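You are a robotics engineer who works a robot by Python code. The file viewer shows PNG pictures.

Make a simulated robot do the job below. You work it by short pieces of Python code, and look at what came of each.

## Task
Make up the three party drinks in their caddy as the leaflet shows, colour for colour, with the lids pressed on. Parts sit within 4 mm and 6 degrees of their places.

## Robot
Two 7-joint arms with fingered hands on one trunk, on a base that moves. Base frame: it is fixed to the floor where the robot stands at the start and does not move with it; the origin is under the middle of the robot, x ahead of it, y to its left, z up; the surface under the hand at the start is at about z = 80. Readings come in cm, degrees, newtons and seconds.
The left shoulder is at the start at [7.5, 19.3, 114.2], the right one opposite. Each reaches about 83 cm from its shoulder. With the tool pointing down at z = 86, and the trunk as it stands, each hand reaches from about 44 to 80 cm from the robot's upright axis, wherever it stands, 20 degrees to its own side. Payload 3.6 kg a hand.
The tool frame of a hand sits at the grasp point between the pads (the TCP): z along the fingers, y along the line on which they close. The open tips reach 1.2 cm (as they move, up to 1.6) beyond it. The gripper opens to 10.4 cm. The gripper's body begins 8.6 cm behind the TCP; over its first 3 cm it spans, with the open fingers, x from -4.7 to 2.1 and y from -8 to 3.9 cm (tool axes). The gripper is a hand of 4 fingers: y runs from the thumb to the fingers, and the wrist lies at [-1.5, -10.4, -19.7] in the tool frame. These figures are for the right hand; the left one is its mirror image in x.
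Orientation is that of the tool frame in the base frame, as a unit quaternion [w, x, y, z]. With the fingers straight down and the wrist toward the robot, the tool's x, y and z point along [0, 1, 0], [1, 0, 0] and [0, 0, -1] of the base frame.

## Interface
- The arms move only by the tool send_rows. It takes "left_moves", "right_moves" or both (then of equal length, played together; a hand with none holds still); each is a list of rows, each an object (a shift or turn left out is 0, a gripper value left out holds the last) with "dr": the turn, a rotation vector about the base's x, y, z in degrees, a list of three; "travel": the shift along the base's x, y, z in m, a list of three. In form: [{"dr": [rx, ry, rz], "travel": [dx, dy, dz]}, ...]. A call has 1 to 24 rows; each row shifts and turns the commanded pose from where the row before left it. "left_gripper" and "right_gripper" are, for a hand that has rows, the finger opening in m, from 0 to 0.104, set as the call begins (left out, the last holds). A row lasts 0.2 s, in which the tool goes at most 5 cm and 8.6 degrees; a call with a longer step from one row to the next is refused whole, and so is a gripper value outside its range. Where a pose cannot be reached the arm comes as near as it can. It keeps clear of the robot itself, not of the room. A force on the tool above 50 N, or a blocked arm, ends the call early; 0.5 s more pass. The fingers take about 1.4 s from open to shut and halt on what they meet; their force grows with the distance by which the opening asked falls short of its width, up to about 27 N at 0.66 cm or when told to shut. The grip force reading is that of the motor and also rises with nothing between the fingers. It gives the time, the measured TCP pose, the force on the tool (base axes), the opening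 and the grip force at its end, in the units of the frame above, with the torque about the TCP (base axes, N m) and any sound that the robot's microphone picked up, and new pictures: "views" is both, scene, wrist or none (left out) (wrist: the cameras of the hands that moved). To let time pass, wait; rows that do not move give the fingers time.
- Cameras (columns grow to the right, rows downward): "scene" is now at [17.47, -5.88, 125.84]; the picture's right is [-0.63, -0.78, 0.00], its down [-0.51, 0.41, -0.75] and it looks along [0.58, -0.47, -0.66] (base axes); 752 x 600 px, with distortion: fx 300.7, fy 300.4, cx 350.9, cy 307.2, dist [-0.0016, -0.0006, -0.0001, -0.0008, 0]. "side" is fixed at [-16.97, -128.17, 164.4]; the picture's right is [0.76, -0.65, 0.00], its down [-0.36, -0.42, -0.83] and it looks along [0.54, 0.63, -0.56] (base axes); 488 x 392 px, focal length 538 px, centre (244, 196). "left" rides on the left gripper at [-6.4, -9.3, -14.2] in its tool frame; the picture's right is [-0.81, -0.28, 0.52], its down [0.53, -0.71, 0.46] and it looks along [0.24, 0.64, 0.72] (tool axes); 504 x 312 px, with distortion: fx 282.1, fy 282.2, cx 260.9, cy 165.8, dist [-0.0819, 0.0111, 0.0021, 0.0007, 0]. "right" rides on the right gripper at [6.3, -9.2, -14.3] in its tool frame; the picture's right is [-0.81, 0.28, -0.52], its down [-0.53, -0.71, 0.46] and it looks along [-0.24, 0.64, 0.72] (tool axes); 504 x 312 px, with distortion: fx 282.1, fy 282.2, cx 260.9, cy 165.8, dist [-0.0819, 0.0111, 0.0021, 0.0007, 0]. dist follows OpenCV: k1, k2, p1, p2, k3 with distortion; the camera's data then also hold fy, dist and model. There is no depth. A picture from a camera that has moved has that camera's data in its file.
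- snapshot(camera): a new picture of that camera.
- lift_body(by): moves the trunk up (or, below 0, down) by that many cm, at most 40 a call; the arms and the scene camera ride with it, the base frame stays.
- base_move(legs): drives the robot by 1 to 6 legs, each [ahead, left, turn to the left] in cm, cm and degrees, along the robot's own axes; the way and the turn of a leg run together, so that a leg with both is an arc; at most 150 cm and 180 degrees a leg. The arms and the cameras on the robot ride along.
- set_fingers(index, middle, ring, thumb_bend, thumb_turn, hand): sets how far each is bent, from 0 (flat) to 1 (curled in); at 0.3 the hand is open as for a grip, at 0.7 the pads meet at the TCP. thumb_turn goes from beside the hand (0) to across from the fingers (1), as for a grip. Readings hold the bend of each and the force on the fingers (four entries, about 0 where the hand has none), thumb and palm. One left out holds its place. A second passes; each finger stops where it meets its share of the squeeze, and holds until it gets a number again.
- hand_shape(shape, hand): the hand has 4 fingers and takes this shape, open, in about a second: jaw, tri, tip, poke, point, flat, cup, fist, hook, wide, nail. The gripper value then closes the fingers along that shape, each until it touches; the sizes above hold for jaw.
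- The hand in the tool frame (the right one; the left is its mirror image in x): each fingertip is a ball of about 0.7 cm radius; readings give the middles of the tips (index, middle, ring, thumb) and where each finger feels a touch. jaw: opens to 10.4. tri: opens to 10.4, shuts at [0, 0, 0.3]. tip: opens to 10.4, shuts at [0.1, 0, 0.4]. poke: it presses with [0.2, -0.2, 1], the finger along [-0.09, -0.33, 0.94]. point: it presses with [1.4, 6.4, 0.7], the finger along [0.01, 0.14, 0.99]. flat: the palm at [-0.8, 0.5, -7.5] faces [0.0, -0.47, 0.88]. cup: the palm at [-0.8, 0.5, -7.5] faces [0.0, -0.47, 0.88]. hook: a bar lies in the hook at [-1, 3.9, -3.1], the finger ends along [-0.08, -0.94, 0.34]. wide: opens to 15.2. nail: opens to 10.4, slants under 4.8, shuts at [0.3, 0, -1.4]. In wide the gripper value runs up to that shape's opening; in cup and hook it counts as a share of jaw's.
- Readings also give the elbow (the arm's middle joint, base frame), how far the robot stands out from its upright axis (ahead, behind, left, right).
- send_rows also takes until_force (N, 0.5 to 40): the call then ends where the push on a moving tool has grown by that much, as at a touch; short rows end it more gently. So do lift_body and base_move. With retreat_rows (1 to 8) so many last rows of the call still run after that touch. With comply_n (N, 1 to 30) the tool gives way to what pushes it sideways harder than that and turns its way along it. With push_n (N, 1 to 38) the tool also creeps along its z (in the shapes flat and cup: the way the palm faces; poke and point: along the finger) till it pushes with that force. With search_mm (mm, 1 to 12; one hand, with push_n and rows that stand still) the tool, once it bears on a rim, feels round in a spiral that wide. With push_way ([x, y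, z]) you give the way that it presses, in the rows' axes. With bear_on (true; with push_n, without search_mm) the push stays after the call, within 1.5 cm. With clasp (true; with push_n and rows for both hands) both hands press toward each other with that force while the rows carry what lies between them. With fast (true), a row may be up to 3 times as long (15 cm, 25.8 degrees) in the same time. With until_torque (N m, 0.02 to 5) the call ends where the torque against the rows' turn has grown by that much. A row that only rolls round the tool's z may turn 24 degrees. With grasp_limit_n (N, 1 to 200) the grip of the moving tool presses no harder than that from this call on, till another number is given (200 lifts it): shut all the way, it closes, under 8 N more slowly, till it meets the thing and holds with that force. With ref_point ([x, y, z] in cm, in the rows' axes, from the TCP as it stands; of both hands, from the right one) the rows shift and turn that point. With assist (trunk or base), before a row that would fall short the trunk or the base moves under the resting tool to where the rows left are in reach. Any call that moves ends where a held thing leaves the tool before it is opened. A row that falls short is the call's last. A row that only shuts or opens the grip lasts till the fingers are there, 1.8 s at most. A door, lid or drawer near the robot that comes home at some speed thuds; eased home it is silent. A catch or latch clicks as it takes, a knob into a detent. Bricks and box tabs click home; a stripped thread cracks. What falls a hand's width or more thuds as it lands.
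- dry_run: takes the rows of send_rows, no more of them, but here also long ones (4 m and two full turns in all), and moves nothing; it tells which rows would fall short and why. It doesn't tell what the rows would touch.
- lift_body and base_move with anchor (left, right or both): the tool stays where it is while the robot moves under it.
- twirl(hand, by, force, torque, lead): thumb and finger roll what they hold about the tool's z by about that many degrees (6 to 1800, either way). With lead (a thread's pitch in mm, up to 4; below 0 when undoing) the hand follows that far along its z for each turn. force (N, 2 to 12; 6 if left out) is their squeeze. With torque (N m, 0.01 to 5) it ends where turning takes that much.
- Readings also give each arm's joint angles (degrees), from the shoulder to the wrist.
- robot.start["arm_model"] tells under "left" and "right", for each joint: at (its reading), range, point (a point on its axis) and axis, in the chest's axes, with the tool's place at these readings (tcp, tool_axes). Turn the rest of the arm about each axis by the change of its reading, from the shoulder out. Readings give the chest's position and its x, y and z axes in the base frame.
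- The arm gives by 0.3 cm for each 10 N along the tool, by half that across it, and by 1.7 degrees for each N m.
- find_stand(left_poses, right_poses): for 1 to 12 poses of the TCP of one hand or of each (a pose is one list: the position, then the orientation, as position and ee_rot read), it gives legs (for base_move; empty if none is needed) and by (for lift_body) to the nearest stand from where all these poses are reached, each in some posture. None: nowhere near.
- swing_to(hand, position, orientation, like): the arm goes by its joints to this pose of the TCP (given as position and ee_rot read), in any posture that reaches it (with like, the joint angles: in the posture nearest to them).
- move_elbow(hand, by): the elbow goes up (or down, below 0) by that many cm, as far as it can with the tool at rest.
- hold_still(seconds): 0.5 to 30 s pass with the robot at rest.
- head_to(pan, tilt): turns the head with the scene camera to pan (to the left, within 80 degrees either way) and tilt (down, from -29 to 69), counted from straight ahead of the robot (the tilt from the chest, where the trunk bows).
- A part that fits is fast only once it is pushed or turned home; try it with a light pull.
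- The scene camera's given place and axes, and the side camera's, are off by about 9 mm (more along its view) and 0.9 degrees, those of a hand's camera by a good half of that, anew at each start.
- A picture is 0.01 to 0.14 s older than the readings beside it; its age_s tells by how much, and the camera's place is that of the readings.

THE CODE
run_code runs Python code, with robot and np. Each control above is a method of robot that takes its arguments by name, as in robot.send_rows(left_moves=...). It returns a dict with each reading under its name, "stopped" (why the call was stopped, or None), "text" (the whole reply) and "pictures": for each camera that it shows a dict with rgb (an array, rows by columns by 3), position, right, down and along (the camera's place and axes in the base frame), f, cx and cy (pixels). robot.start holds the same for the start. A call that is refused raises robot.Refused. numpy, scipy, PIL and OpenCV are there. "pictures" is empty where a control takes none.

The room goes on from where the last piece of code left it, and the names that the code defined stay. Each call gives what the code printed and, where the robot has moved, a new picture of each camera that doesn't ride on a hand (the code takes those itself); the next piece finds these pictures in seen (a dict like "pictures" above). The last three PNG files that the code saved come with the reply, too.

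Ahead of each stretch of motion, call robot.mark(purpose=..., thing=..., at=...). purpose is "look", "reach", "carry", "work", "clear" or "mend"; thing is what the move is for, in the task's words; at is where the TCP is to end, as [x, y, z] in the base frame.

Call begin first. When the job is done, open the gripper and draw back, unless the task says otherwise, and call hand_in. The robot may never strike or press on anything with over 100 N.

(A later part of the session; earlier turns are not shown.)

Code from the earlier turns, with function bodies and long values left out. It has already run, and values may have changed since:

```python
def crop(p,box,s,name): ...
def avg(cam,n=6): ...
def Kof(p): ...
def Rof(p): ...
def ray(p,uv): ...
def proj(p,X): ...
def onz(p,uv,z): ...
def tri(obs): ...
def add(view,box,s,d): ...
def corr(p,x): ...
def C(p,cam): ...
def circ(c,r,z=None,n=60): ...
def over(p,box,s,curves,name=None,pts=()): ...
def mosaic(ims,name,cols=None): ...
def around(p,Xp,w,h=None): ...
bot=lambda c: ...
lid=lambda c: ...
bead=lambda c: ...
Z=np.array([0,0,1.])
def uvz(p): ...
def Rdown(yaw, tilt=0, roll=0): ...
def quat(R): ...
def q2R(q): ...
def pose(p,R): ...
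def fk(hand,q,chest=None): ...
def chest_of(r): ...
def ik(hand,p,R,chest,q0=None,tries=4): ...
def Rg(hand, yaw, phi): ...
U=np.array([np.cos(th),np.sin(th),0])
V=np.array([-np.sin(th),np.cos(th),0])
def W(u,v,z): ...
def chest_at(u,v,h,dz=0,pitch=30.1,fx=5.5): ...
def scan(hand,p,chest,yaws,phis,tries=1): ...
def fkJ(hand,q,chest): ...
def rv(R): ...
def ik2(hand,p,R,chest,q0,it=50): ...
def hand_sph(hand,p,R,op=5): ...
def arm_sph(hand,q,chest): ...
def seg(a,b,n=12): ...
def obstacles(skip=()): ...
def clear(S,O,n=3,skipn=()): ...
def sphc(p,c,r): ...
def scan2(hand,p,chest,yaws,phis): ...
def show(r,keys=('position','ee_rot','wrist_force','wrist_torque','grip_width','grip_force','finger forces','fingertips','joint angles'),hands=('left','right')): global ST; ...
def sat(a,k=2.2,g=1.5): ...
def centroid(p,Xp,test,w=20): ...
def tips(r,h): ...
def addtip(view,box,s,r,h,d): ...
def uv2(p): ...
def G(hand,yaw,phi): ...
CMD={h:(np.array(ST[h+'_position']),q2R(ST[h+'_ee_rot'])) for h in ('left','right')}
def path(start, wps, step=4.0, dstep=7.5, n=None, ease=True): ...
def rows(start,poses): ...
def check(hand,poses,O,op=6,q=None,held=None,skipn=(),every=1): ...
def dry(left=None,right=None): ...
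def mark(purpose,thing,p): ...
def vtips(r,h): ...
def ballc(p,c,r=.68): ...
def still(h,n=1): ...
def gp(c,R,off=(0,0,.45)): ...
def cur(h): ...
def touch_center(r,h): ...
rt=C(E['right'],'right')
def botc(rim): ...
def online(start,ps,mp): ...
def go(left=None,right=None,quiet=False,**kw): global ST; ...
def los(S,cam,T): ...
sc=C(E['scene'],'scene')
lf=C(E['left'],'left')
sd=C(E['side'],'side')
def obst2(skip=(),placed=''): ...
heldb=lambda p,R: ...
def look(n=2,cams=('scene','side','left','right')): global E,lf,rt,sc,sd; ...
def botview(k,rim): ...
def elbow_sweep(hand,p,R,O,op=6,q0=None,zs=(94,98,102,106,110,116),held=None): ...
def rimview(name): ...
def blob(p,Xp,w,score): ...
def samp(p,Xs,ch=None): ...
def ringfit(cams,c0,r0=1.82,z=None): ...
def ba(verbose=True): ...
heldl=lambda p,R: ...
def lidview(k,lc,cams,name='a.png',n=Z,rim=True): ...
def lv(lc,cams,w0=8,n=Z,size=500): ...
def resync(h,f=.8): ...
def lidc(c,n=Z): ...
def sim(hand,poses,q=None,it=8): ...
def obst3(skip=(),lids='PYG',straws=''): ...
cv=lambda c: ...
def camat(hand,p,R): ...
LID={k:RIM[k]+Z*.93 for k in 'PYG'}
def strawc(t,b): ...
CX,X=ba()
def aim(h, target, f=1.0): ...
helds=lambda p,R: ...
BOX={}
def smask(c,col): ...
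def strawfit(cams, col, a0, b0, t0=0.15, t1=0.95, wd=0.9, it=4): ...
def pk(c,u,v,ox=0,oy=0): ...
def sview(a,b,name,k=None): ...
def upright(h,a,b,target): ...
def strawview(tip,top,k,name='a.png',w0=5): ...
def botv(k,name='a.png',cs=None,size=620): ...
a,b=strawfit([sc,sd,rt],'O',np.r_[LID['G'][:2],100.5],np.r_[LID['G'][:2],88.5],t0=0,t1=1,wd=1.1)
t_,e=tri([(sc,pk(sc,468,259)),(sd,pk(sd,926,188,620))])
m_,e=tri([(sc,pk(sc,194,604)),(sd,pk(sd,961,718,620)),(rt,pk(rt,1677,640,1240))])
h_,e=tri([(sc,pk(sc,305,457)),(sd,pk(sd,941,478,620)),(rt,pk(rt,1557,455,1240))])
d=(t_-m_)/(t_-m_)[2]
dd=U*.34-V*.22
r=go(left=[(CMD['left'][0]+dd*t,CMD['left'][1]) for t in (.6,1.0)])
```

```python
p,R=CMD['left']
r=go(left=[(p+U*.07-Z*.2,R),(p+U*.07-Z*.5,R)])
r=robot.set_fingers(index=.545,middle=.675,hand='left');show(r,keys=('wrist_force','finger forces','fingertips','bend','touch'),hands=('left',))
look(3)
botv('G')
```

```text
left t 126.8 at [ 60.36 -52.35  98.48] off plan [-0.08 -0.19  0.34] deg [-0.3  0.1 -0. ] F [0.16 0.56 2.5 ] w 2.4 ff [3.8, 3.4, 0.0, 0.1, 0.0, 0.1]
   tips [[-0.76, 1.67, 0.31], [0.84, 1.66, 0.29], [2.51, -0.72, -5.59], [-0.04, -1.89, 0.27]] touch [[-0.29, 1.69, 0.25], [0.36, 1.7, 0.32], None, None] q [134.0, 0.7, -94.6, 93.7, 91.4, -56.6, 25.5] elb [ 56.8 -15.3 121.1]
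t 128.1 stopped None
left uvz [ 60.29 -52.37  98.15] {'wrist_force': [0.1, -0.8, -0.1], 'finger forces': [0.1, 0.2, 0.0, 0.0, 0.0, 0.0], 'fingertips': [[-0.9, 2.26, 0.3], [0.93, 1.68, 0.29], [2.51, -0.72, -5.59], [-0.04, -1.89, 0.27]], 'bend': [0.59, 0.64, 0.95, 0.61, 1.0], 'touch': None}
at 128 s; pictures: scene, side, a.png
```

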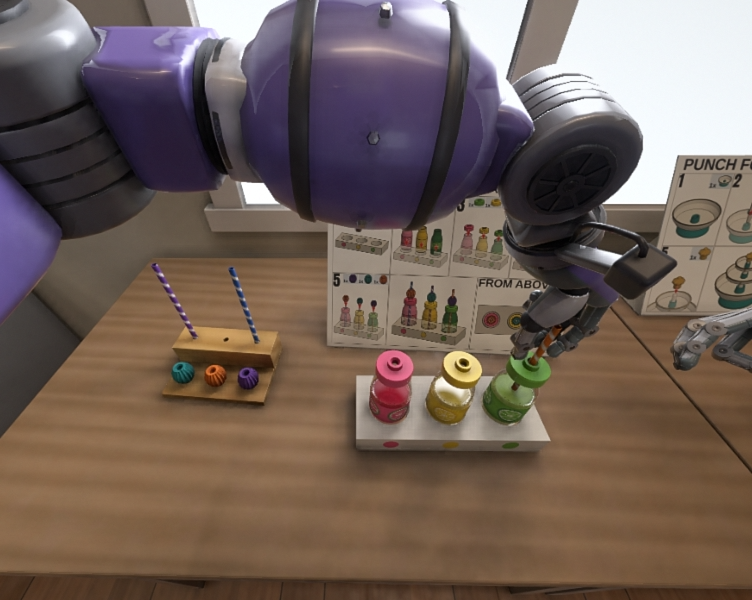

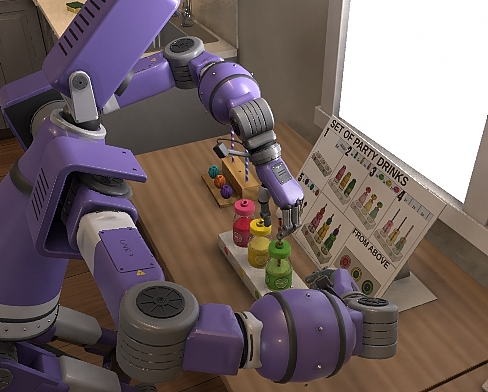

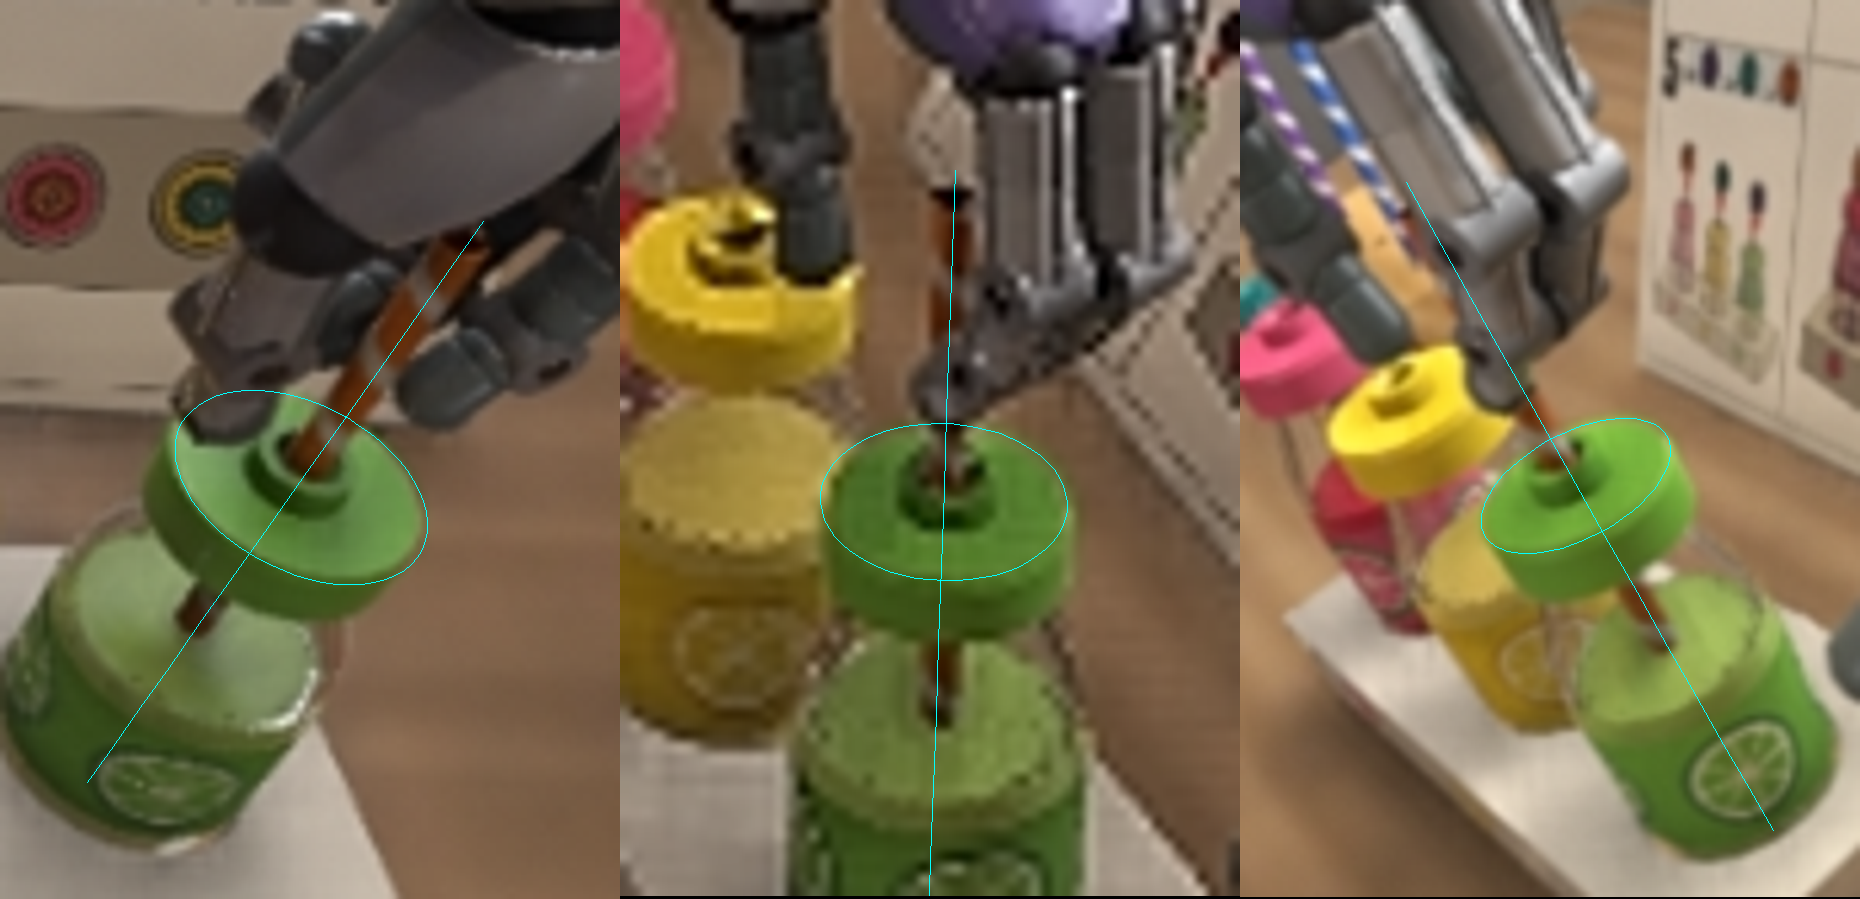

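```python
p,R=CMD['left'];y=R[:,1].copy();y[2]=0
mark('clear','orange straw',p+y*1.1+Z*7)
r=go(left=path(CMD['left'],[(p+y*.9+Z*.3,R),(p+y*1.2+Z*3,R),(p+y*1.0+Z*7,R)],n=6),quiet=True)
mark('reach','purple straw',X['sP_t']-Z*1)
r=robot.hand_shape(shape='tip',hand='left');show(r,keys=('fingertips','bend'),hands=('left',))
d0=cur('left')[0]-CMD['left'][0];print(uv2(d0));CMD['left']=(CMD['left'][0]+np.array([d0[0],d0[1],0])*.6,CMD['left'][1])
RS=G('left',-60,0)
pl=path(CMD['left'],[(W(65,-32,107),G('left',-66,0)),(X['sP_t']+Z*5.5-U*1.2-V*4,RS),(X['sP_t']+Z*3.0,RS)],step=4.7)
check('left',pl,obst3(['sO'],straws='G'),op=5,every=3)
r=go(left=pl,left_gripper=.024)
look(4)
cs=sum([strawc(X['s%s_t'%k],X['s%s_b'%k]) for k in 'PB'],[])
mosaic([over(lf,(170,120,420,312),3.6,cs),over(sc,(110,200,280,360),4.4,cs)],'b.png')
botv('G')
```

```text
left t 129.7 at [ 60.38 -53.11 105.32] off plan [-0.4  -0.01  0.18] deg [-0.1  0.1 -0. ] F [-0.2   1.09 -0.4 ] w 3.11 ff [0.1, 0.1, 0.1, 0.1, 0.0, 0.2]
t 130.6 stopped None
left uvz [ 60.37 -53.11 105.3 ] {'fingertips': [[-0.14, 5.77, 0.18], [1.02, -0.37, -4.37], [2.51, -0.72, -5.59], [0.04, -5.83, 0.17]], 'bend': [0.31, 0.91, 0.95, 0.33, 0.98]}
[-0.41 -0.01  0.16]
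0 [ 60.9 -51.  105.5] err 0.1 marg 25 [136, 3, -84, 91, 95, -67, 22] elb [ 56.6 -14.1 122.2] [(2.7, 'stG', 'f'), (9.5, 'nkG', 'f')]
3 [ 63.6 -38.1 106.8] err 0.1 marg 36 [127, 26, -74, 107, 93, -73, 16] elb [ 55.2  -1.6 118.1] [(11.4, 'nkP', 't'), (12.0, 'nkY', 'f')]
6 [ 66.7 -25.3 106.9] err 0.1 marg 34 [121, 46, -67, 110, 99, -75, 1] elb [ 49.8   7.6 115.3] [(10.1, 'sB', 't'), (14.7, 'nkP', 'f')]
9 [ 70.2 -12.5 106.2] err 0.1 marg 35 [117, 58, -63, 100, 105, -79, -19] elb [ 44.7  12.2 114. ] [(4.4, 'sB', 'f'), (7.3, 'sP', 't')]
12 [ 72.5  -4.6 103.2] err 0.1 marg 34 [113, 63, -62, 89, 107, -80, -34] elb [ 42.8  13.5 112.9] [(3.0, 'sP', 't'), (7.3, 'sB', 'f')]
left t 133.8 at [ 72.47  -4.65 103.32] off plan [-0.07 -0.05  0.1 ] deg [-0.1 -0.2 -0.1] F [ 0.72  0.41 -0.4 ] w 2.49 ff [0.0, 0.1, 0.0, 0.1, 0.0, 0.0]
   tips [[0.04, 1.85, 0.38], [0.86, -0.46, -4.74], [2.51, -0.72, -5.59], [-0.01, -2.02, 0.22]] touch None q [126.5, 64.7, -81.9, 89.1, 114.1, -73.3, -36.6] elb [ 41.8  13.7 116. ]
at 134 s; pictures: scene, side, b.png, a.png
```

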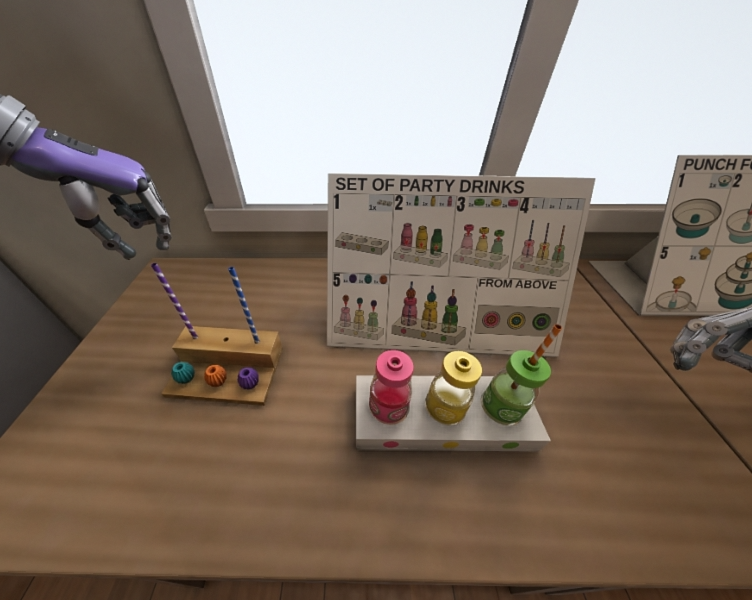

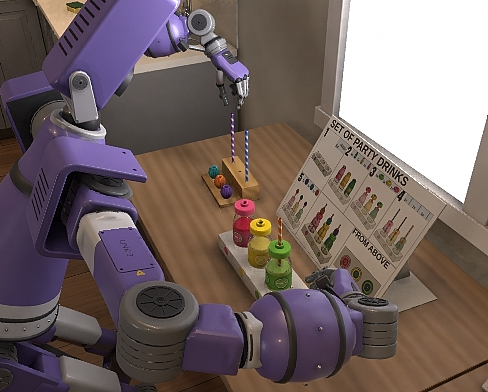

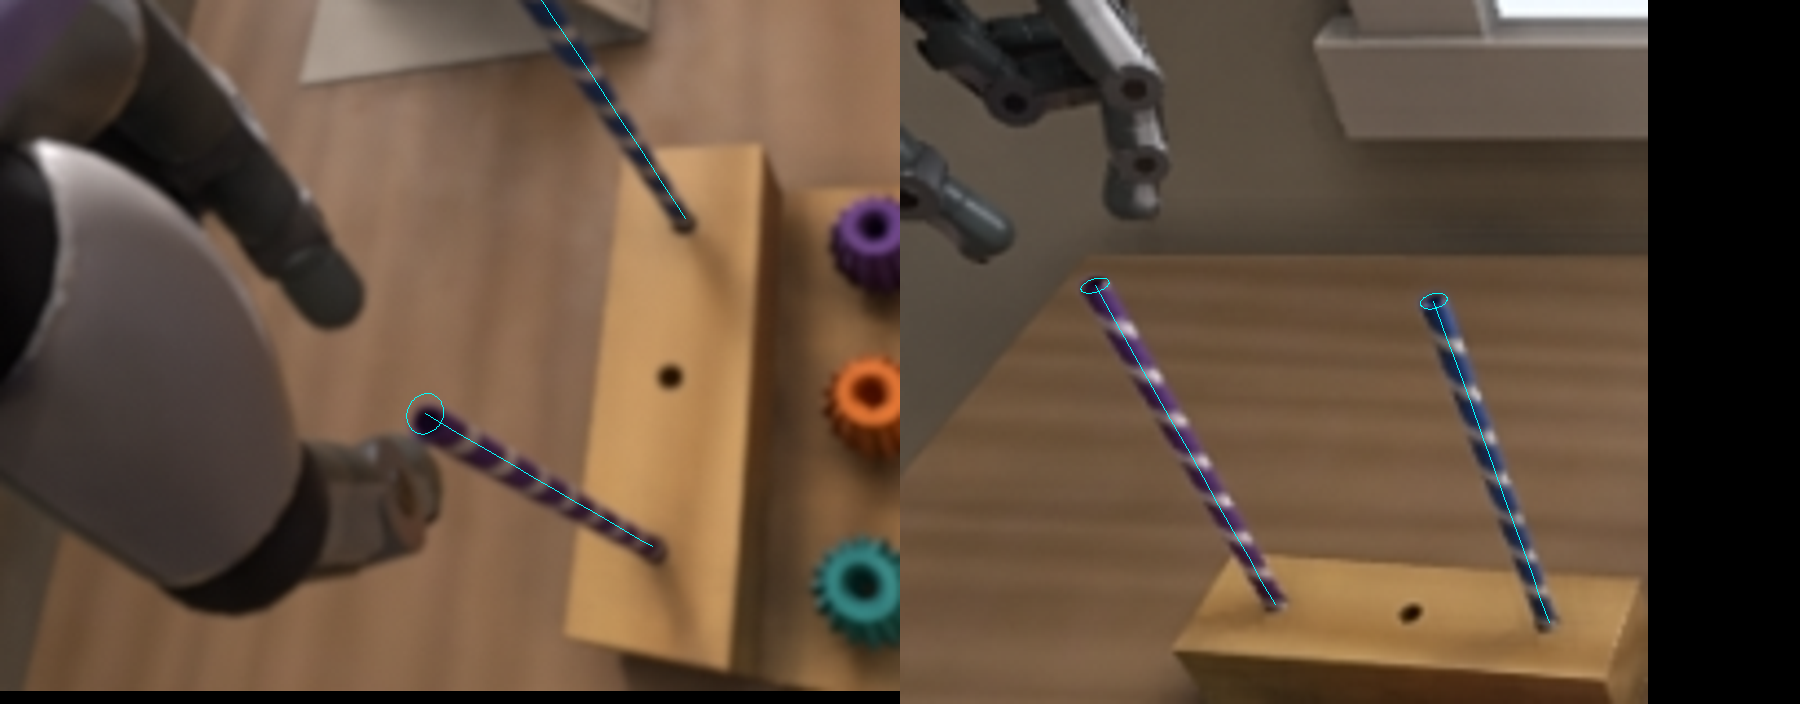

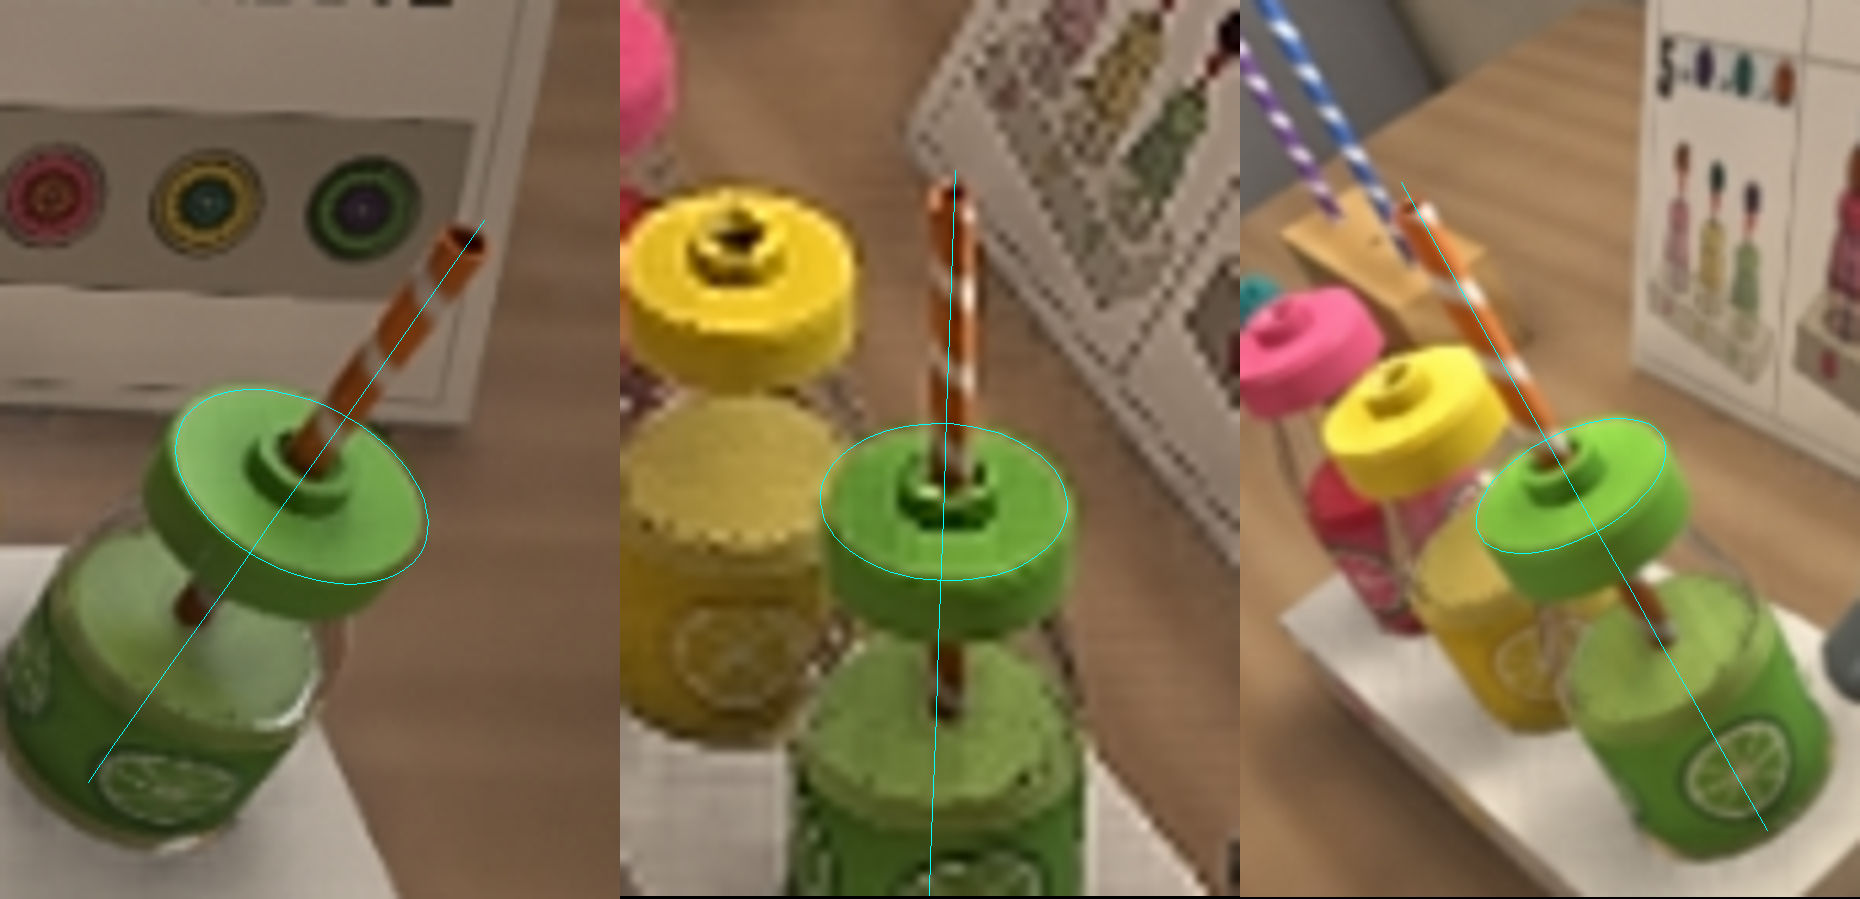

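```python
pg=X['sP_t']-Z*1.1
mark('reach','purple straw',pg)
r=go(left=path(CMD['left'],[(aim('left',pg,.8),RS)],n=4),quiet=True)
r=go(left=still('left'),left_gripper=0.0,grasp_limit_n=5)
look(3,('scene','side','left'))
cs=strawc(X['sP_t'],X['sP_b'])
mosaic([over(lf,(200,150,380,312),3.5,cs),over(sc,(125,235,215,345),5.5,cs),over(sd,(205,90,265,172),7.4,cs)],'a.png')
```

```text
left t 135.0 at [72.69 -4.66 99.13] off plan [ 0.1 -0.1  0.1] deg [ 0.  -0.3 -0.1] F [ 0.77  0.21 -0.3 ] w 2.49 ff [0.1, 0.1, 0.0, 0.1, 0.1, 0.0]
left t 136.7 at [72.69 -4.67 99.17] off plan [ 0.1  -0.11  0.14] deg [ 0.  -0.3 -0.1] F [ 0.16 -0.15  0.29] w 0.24 ff [4.5, 0.0, 0.1, 0.0, 4.3, 0.0]
   tips [[-0.24, 0.65, 0.34], [0.83, -0.33, -5.0], [2.48, -0.66, -5.92], [-0.03, -1.2, 0.21]] touch [[-0.14, 0.06, 0.37], None, None, [-0.07, -0.57, 0.35]] q [123.7, 66.0, -85.3, 91.0, 113.7, -67.6, -38.8] elb [ 41.4  14.2 115.1]
at 137 s; pictures: scene, side, a.png
```

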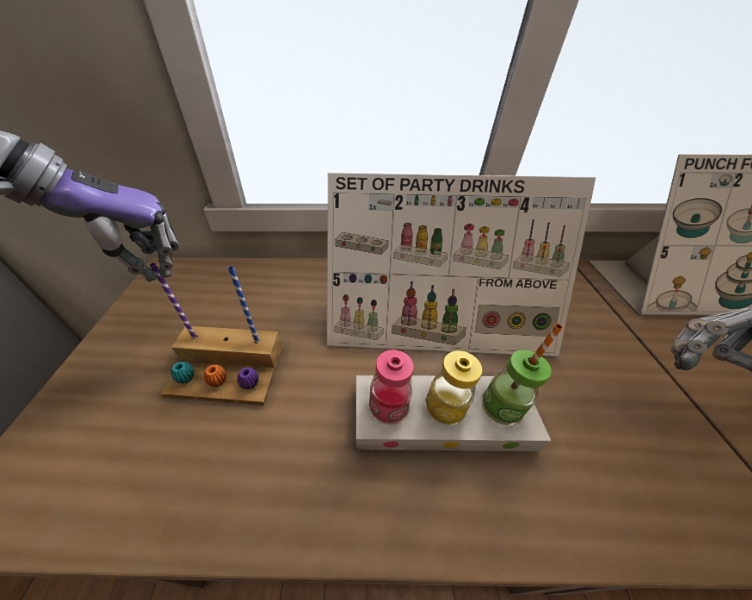

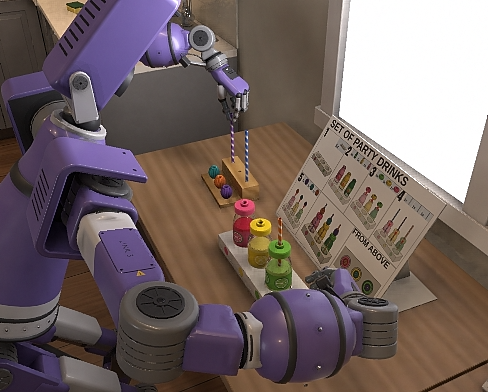

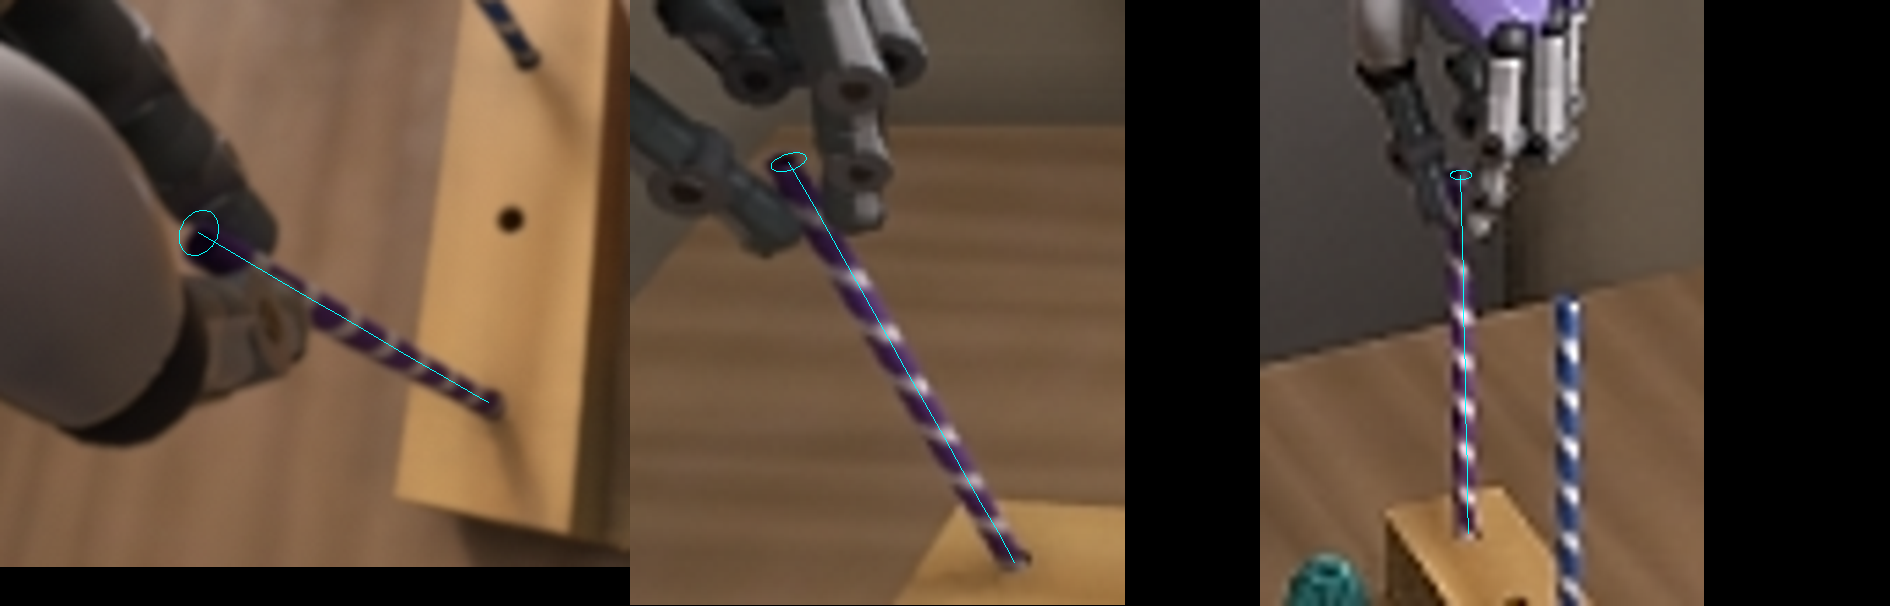

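```python
p,R=CMD['left'];inh=np.array([-.1,-.26,0]);SL=18.65
R2=G('left',-70,0)
tg=LID['Y']+Z*(SL+2.0)-R2@inh
pl=path(CMD['left'],[(p+Z*2,R),(p+Z*6,R),(W(66,-9,111),G('left',-62,0)),(W(62,-24,116),G('left',-66,0)),(tg+Z*.8+V*4,R2),(tg,R2)],step=4.0)
print(len(pl));check('left',pl[2:],obst3(['sO','sP'],straws='G'),op=0,held=helds,every=3)
mark('carry','purple straw',tg)
r=go(left=pl)
look(4)
p,R=cur('left');a,b=strawfit([sc,sd,rt,lf],'P',p+R@inh,p+R@(inh+[0,0,SL]),wd=2.5,it=1);a,b=strawfit([sc,sd,rt],'P',a,b)
print(uv2(a),uv2(b),'in tool',np.round(R.T@(a-p),2),np.round(R.T@(b-p),2),'hole',uv2(LID['Y']))
strawview(b,a,'Y',w0=7)
```

```text
16
0 [ 71.2  -5.3 107.4] err 0.0 marg 35 [129, 64, -77, 90, 114, -79, -33] elb [ 42.   13.8 116.7] [(3.2, 'rack', 'straw'), (7.5, 'table', 'straw')]
3 [ 64.5 -12.2 112.9] err 0.0 marg 30 [130, 63, -65, 106, 114, -84, -14] elb [ 42.2  13.6 117.6] [(7.4, 'sB', 'straw'), (9.9, 'rack', 'straw')]
6 [ 62.1 -23.2 116. ] err 0.0 marg 31 [133, 48, -62, 110, 111, -84, 3] elb [ 48.1   8.5 119.9] [(11.5, 'sB', 'straw'), (11.9, 'nkP', 'straw')]
9 [ 61.  -34.2 116. ] err 0.0 marg 33 [134, 31, -63, 107, 103, -81, 15] elb [ 53.4   0.7 121.5] [(2.6, 'nkP', 'straw'), (5.7, 'inP', 'straw')]
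12 [ 60.7 -44.4 115.5] err 0.0 marg 35 [134, 13, -66, 98, 96, -80, 19] elb [ 56.2  -8.3 122.4] [(1.4, 'nkY', 'straw'), (4.7, 'inY', 'straw')]
13 [ 60.7 -45.7 115.2] err 0.0 marg 34 [134, 11, -66, 97, 95, -80, 20] elb [ 56.4  -9.4 122.2] [(1.2, 'nkY', 'straw'), (4.3, 'inY', 'straw')]
left t 140.4 at [ 60.86 -45.55 115.19] off plan [0.14 0.12 0.04] deg [-0.1 -0.  -0.1] F [-0.08  0.29  0.2 ] w 0.23 ff [4.4, 0.0, 0.0, 0.0, 4.3, 0.1]
   tips [[-0.24, 0.65, 0.34], [0.92, -0.15, -5.65], [2.51, -0.54, -6.38], [-0.03, -1.2, 0.21]] touch [[-0.17, 0.16, 0.45], None, None, [-0.01, -0.62, 0.28]] q [146.7, 15.0, -81.8, 96.4, 107.7, -65.4, 16.3] elb [ 53.6  -7.6 128.3]
n [(40, 0.03), (30, -0.0), (34, 0.12), (20, -0.12)]
n [(40, -0.01), (31, 0.09), (34, -0.07)]
[ 60.66 -45.4  115.19] [ 60.27 -44.64  96.54] in tool [-0.13 -0.22  0.  ] [-0.24 -1.1  18.65] hole [ 60.54 -45.46  94.5 ]
at 140 s; pictures: scene, side, a.png
```

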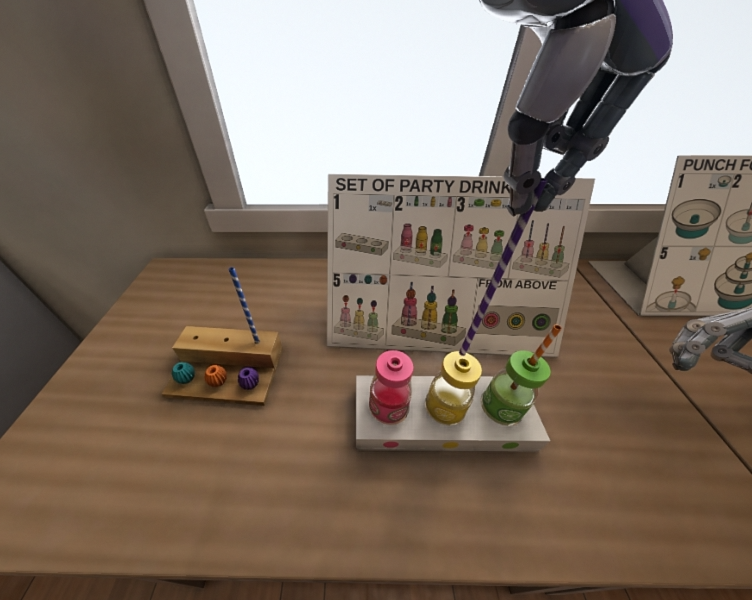

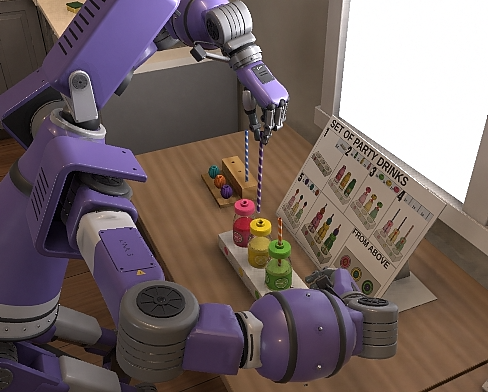

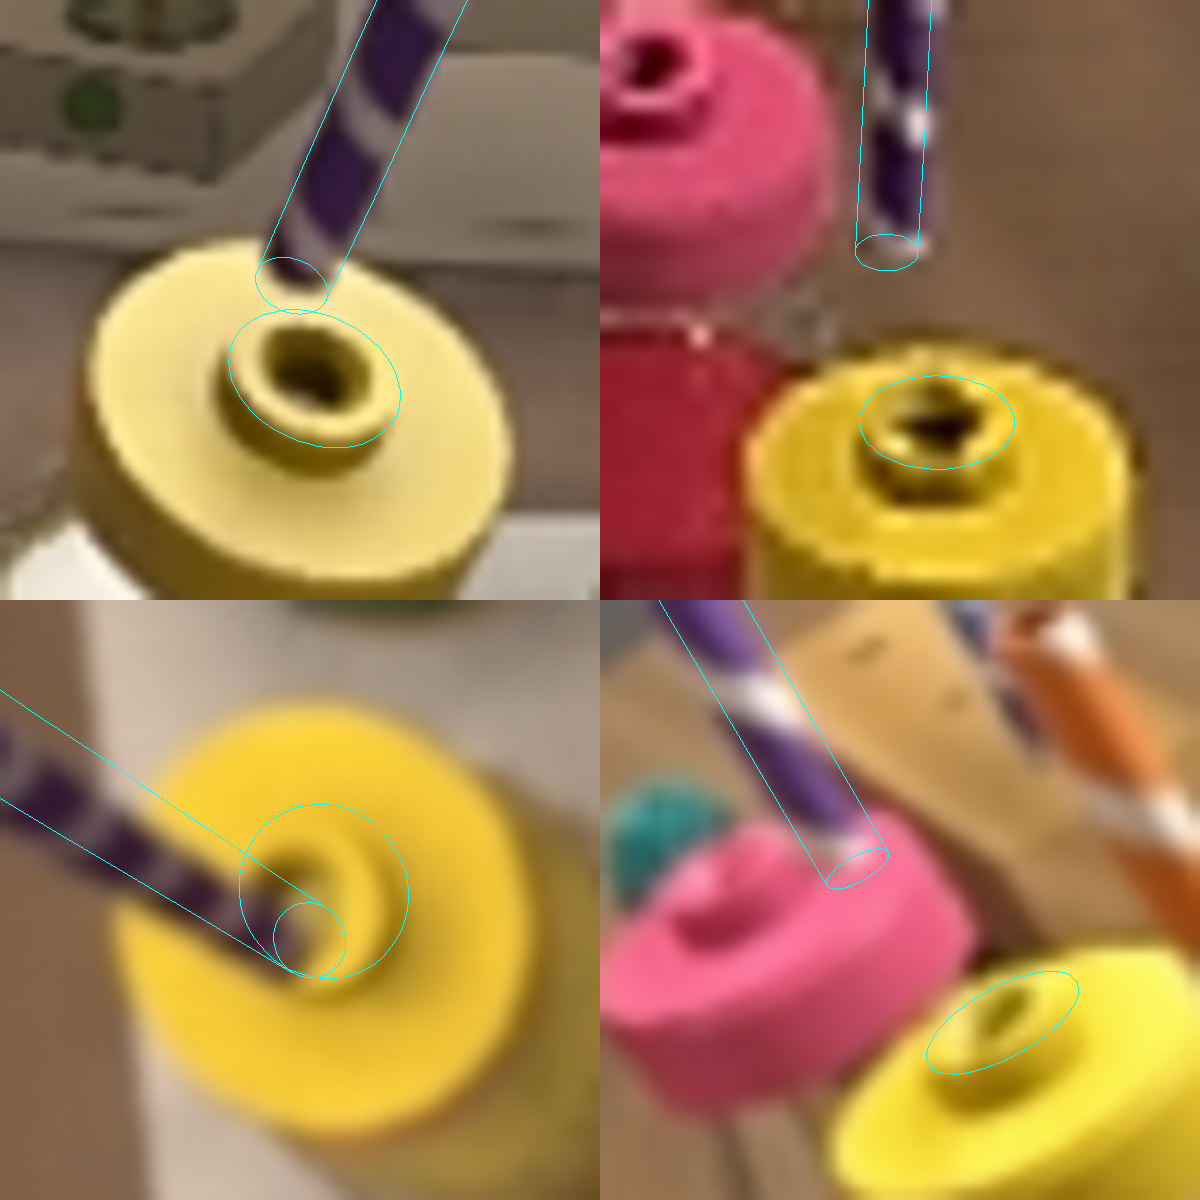

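```python
LID['Y']=LID['Y']+U*.04+V*.02+Z*.03
d=(b-a)/np.linalg.norm(b-a);b=b-d*.25+U*.05
p,R=cur('left');ta,tb=R.T@(a-p),R.T@(b-p)
w=upright('left',a,b,LID['Y']+Z*.6)
r=go(left=path(CMD['left'],[w],n=3),quiet=True)
look(4)
p,R=cur('left');a,b=strawfit([sc,sd,rt],'P',p+R@ta,p+R@tb);print(uv2(a),uv2(b),'pred',uv2(p+R@tb),'hole',uv2(LID['Y']))
strawview(b,a,'Y')
```

```text
left t 141.4 at [ 60.75 -45.77 113.73] off plan [ 0.11 -0.05  0.2 ] deg [-0.3 -0.2 -0. ] F [-0.29 -0.08  0.  ] w 0.24 ff [4.4, 0.0, 0.0, 0.0, 4.3, 0.0]
n [(40, -0.01), (32, 0.06), (39, -0.05)]
[ 60.52 -45.53 113.72] [ 60.32 -45.58  95.3 ] pred [ 60.63 -45.67  95.3 ] hole [ 60.58 -45.44  94.53]
at 141 s; pictures: scene, side, a.png
```

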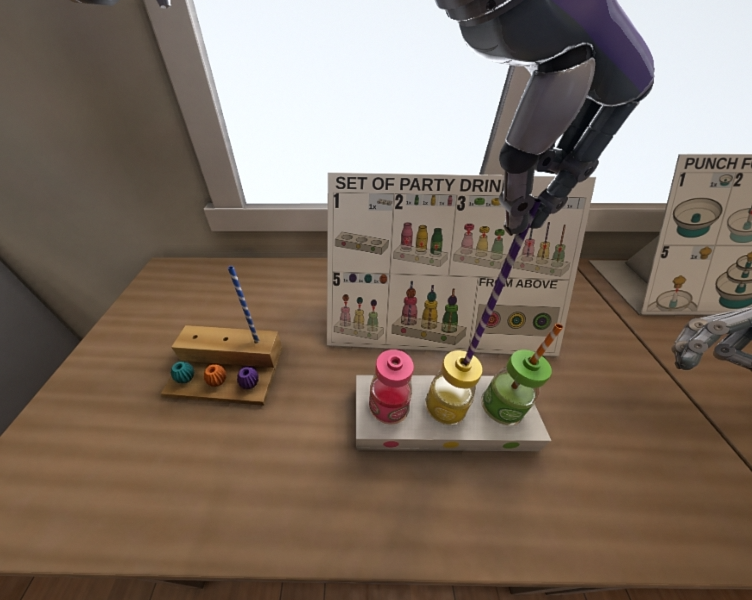

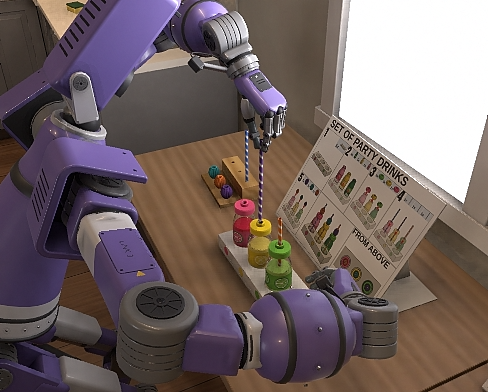

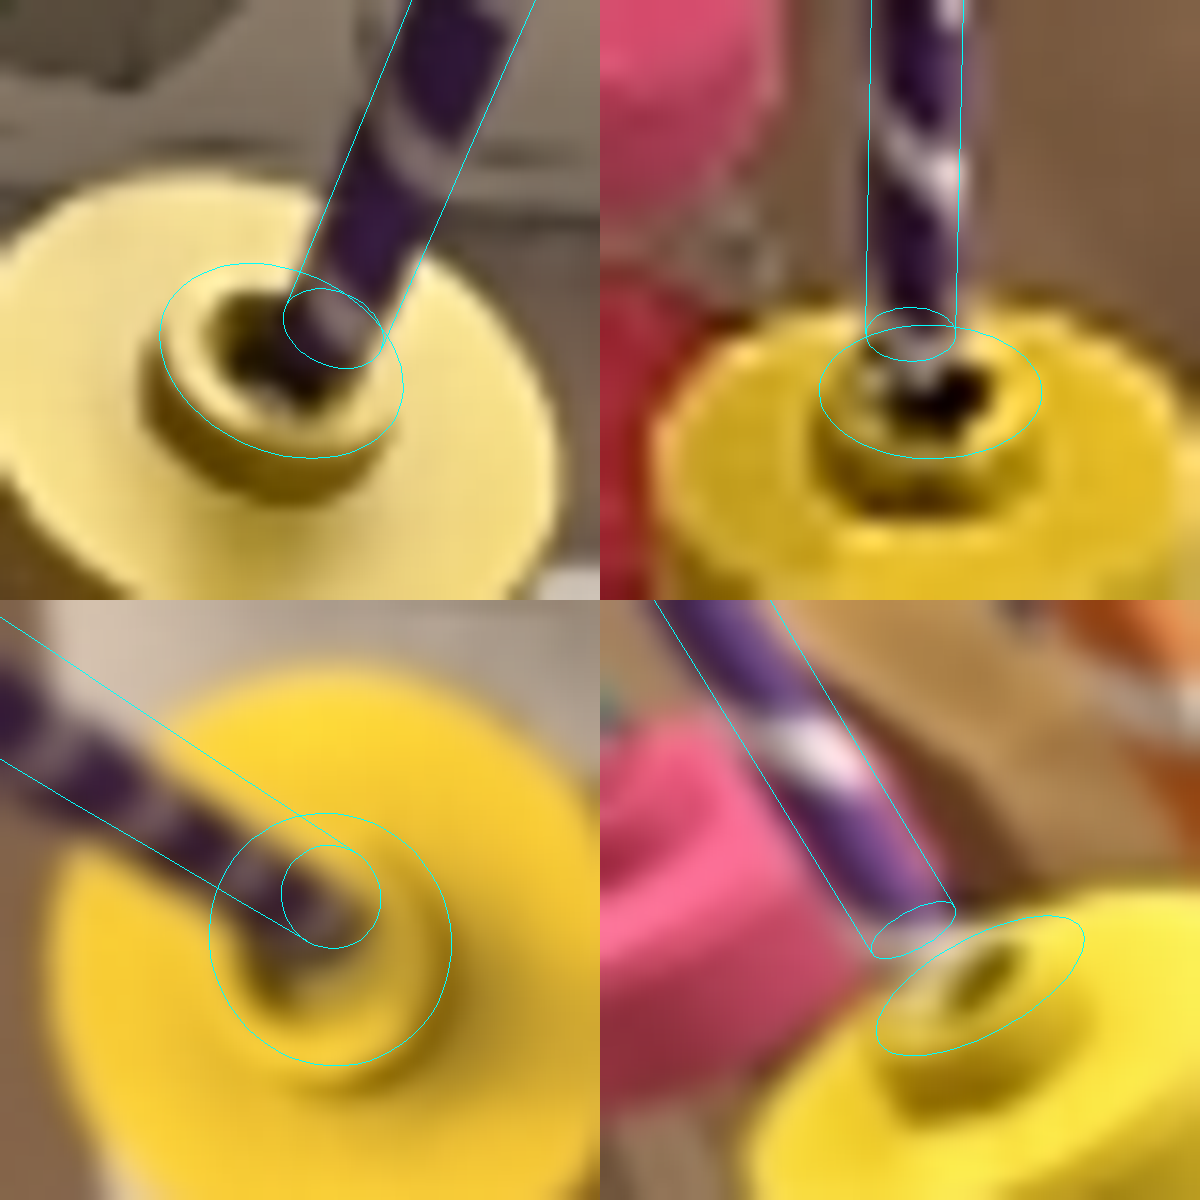

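```python
b=b+U*.02
p,R=cur('left');ta,tb=R.T@(a-p),R.T@(b-p)
w=upright('left',a,b,LID['Y']+Z*.55)
mark('carry','purple straw',w[0]-Z*13.7)
r=go(left=[w]+[(w[0]-Z*z,w[1]) for z in (.1,.4,.8,1.2,1.7,2.2,2.7,3.2)],until_force=1.5,quiet=True)
look(3)
p,R=cur('left');a,b=strawfit([sc,sd,rt],'P',p+R@ta,p+R@tb,t1=.75);print(uv2(a),uv2(b),'pred',uv2(p+R@tb),'hole',uv2(LID['Y']))
strawview(b,a,'Y',w0=8)
```

```text
left t 143.7 at [ 60.61 -45.8  110.08] off plan [-0.09 -0.16 -0.03] deg [-0.1 -0.1 -0.1] F [-0.37  1.35 -0.4 ] w 0.24 ff [4.3, 0.0, 0.0, 0.1, 4.5, 0.0]
n [(39, -0.01), (30, 0.1), (40, -0.07)]
[ 60.51 -45.49 110.07] [ 60.44 -45.36  91.65] pred [ 60.32 -45.49  91.65] hole [ 60.58 -45.44  94.53]
at 144 s; pictures: scene, side, a.png
```

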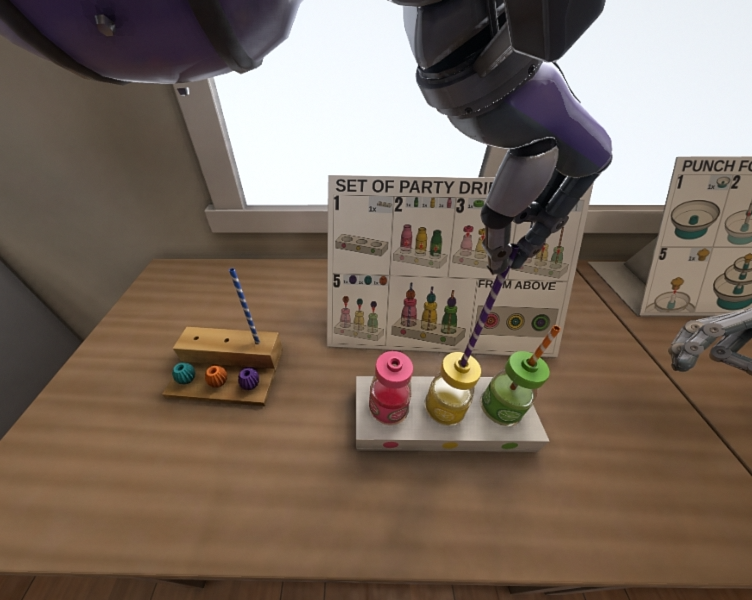

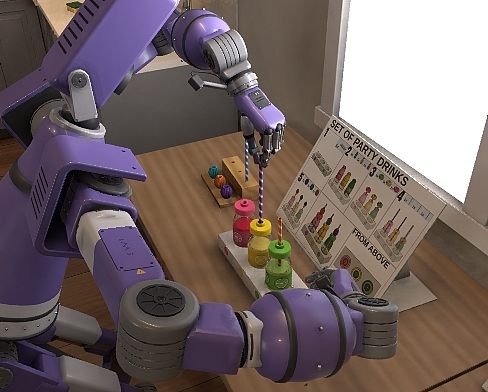

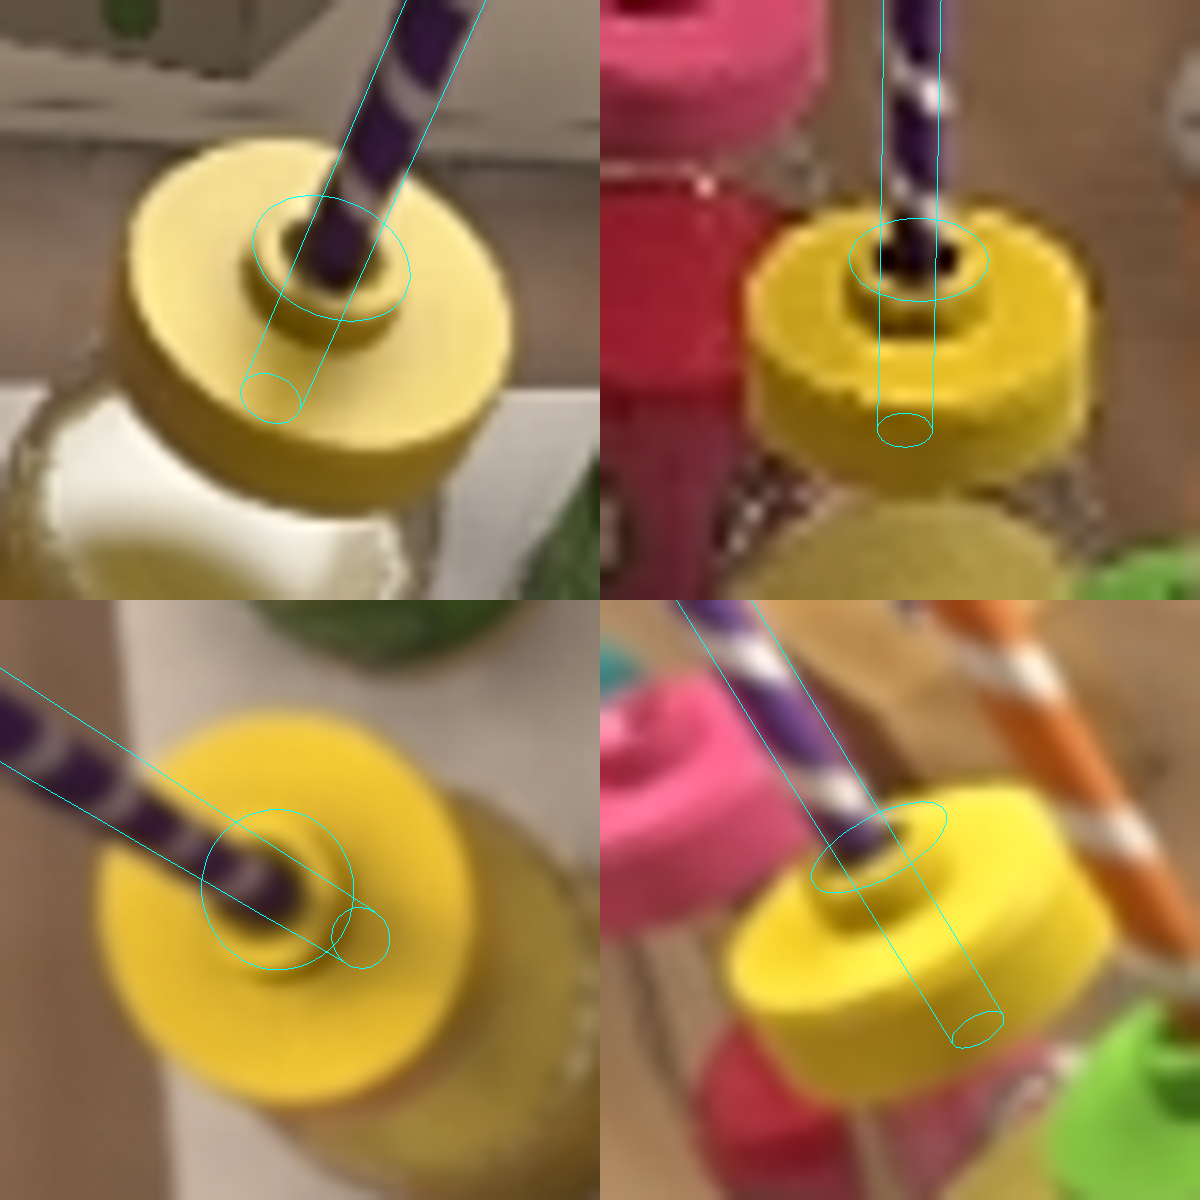

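```python
p,R=CMD['left'];p1=p+U*.05+V*.03-Z*9.1
r=go(left=path(CMD['left'],[(p1,R)],step=1.7),quiet=True)
r=go(left=[(p1-Z*z,R) for z in (.4,.75,1.0,1.25,1.5,1.75)],until_force=1.5)
look(3)
botv('Y')
```

```text
left t 145.8 at [ 60.73 -45.92 101.01] off plan [-0.02 -0.32 -0.  ] deg [-0.1 -0.1 -0.1] F [-0.52  0.37  0.  ] w 0.24 ff [4.4, 0.0, 0.0, 0.0, 4.6, 0.1]
left t 147.6 at [ 60.64 -45.8   99.87] off plan [-0.11 -0.19  0.61] deg [-0.1 -0.1 -0.1] F [0.57 0.57 0.  ] w 0.24 ff [4.8, 0.0, 0.1, 0.0, 4.6, 0.0]
   tips [[-0.24, 0.65, 0.34], [0.92, -0.15, -5.65], [2.51, -0.54, -6.38], [-0.04, -1.2, 0.26]] touch [[-0.24, 0.22, 0.4], None, None, [-0.09, -0.57, 0.27]] q [136.0, 18.2, -95.9, 111.8, 84.4, -47.8, 29.2] elb [ 55.8  -5.6 121.5]
   ["stopped in row 6 (left hand): the force on the tool changed by as much as was asked; the commanded pose now lies on the row's line, as far along as the tool got"]
at 148 s; pictures: scene, side, a.png
```

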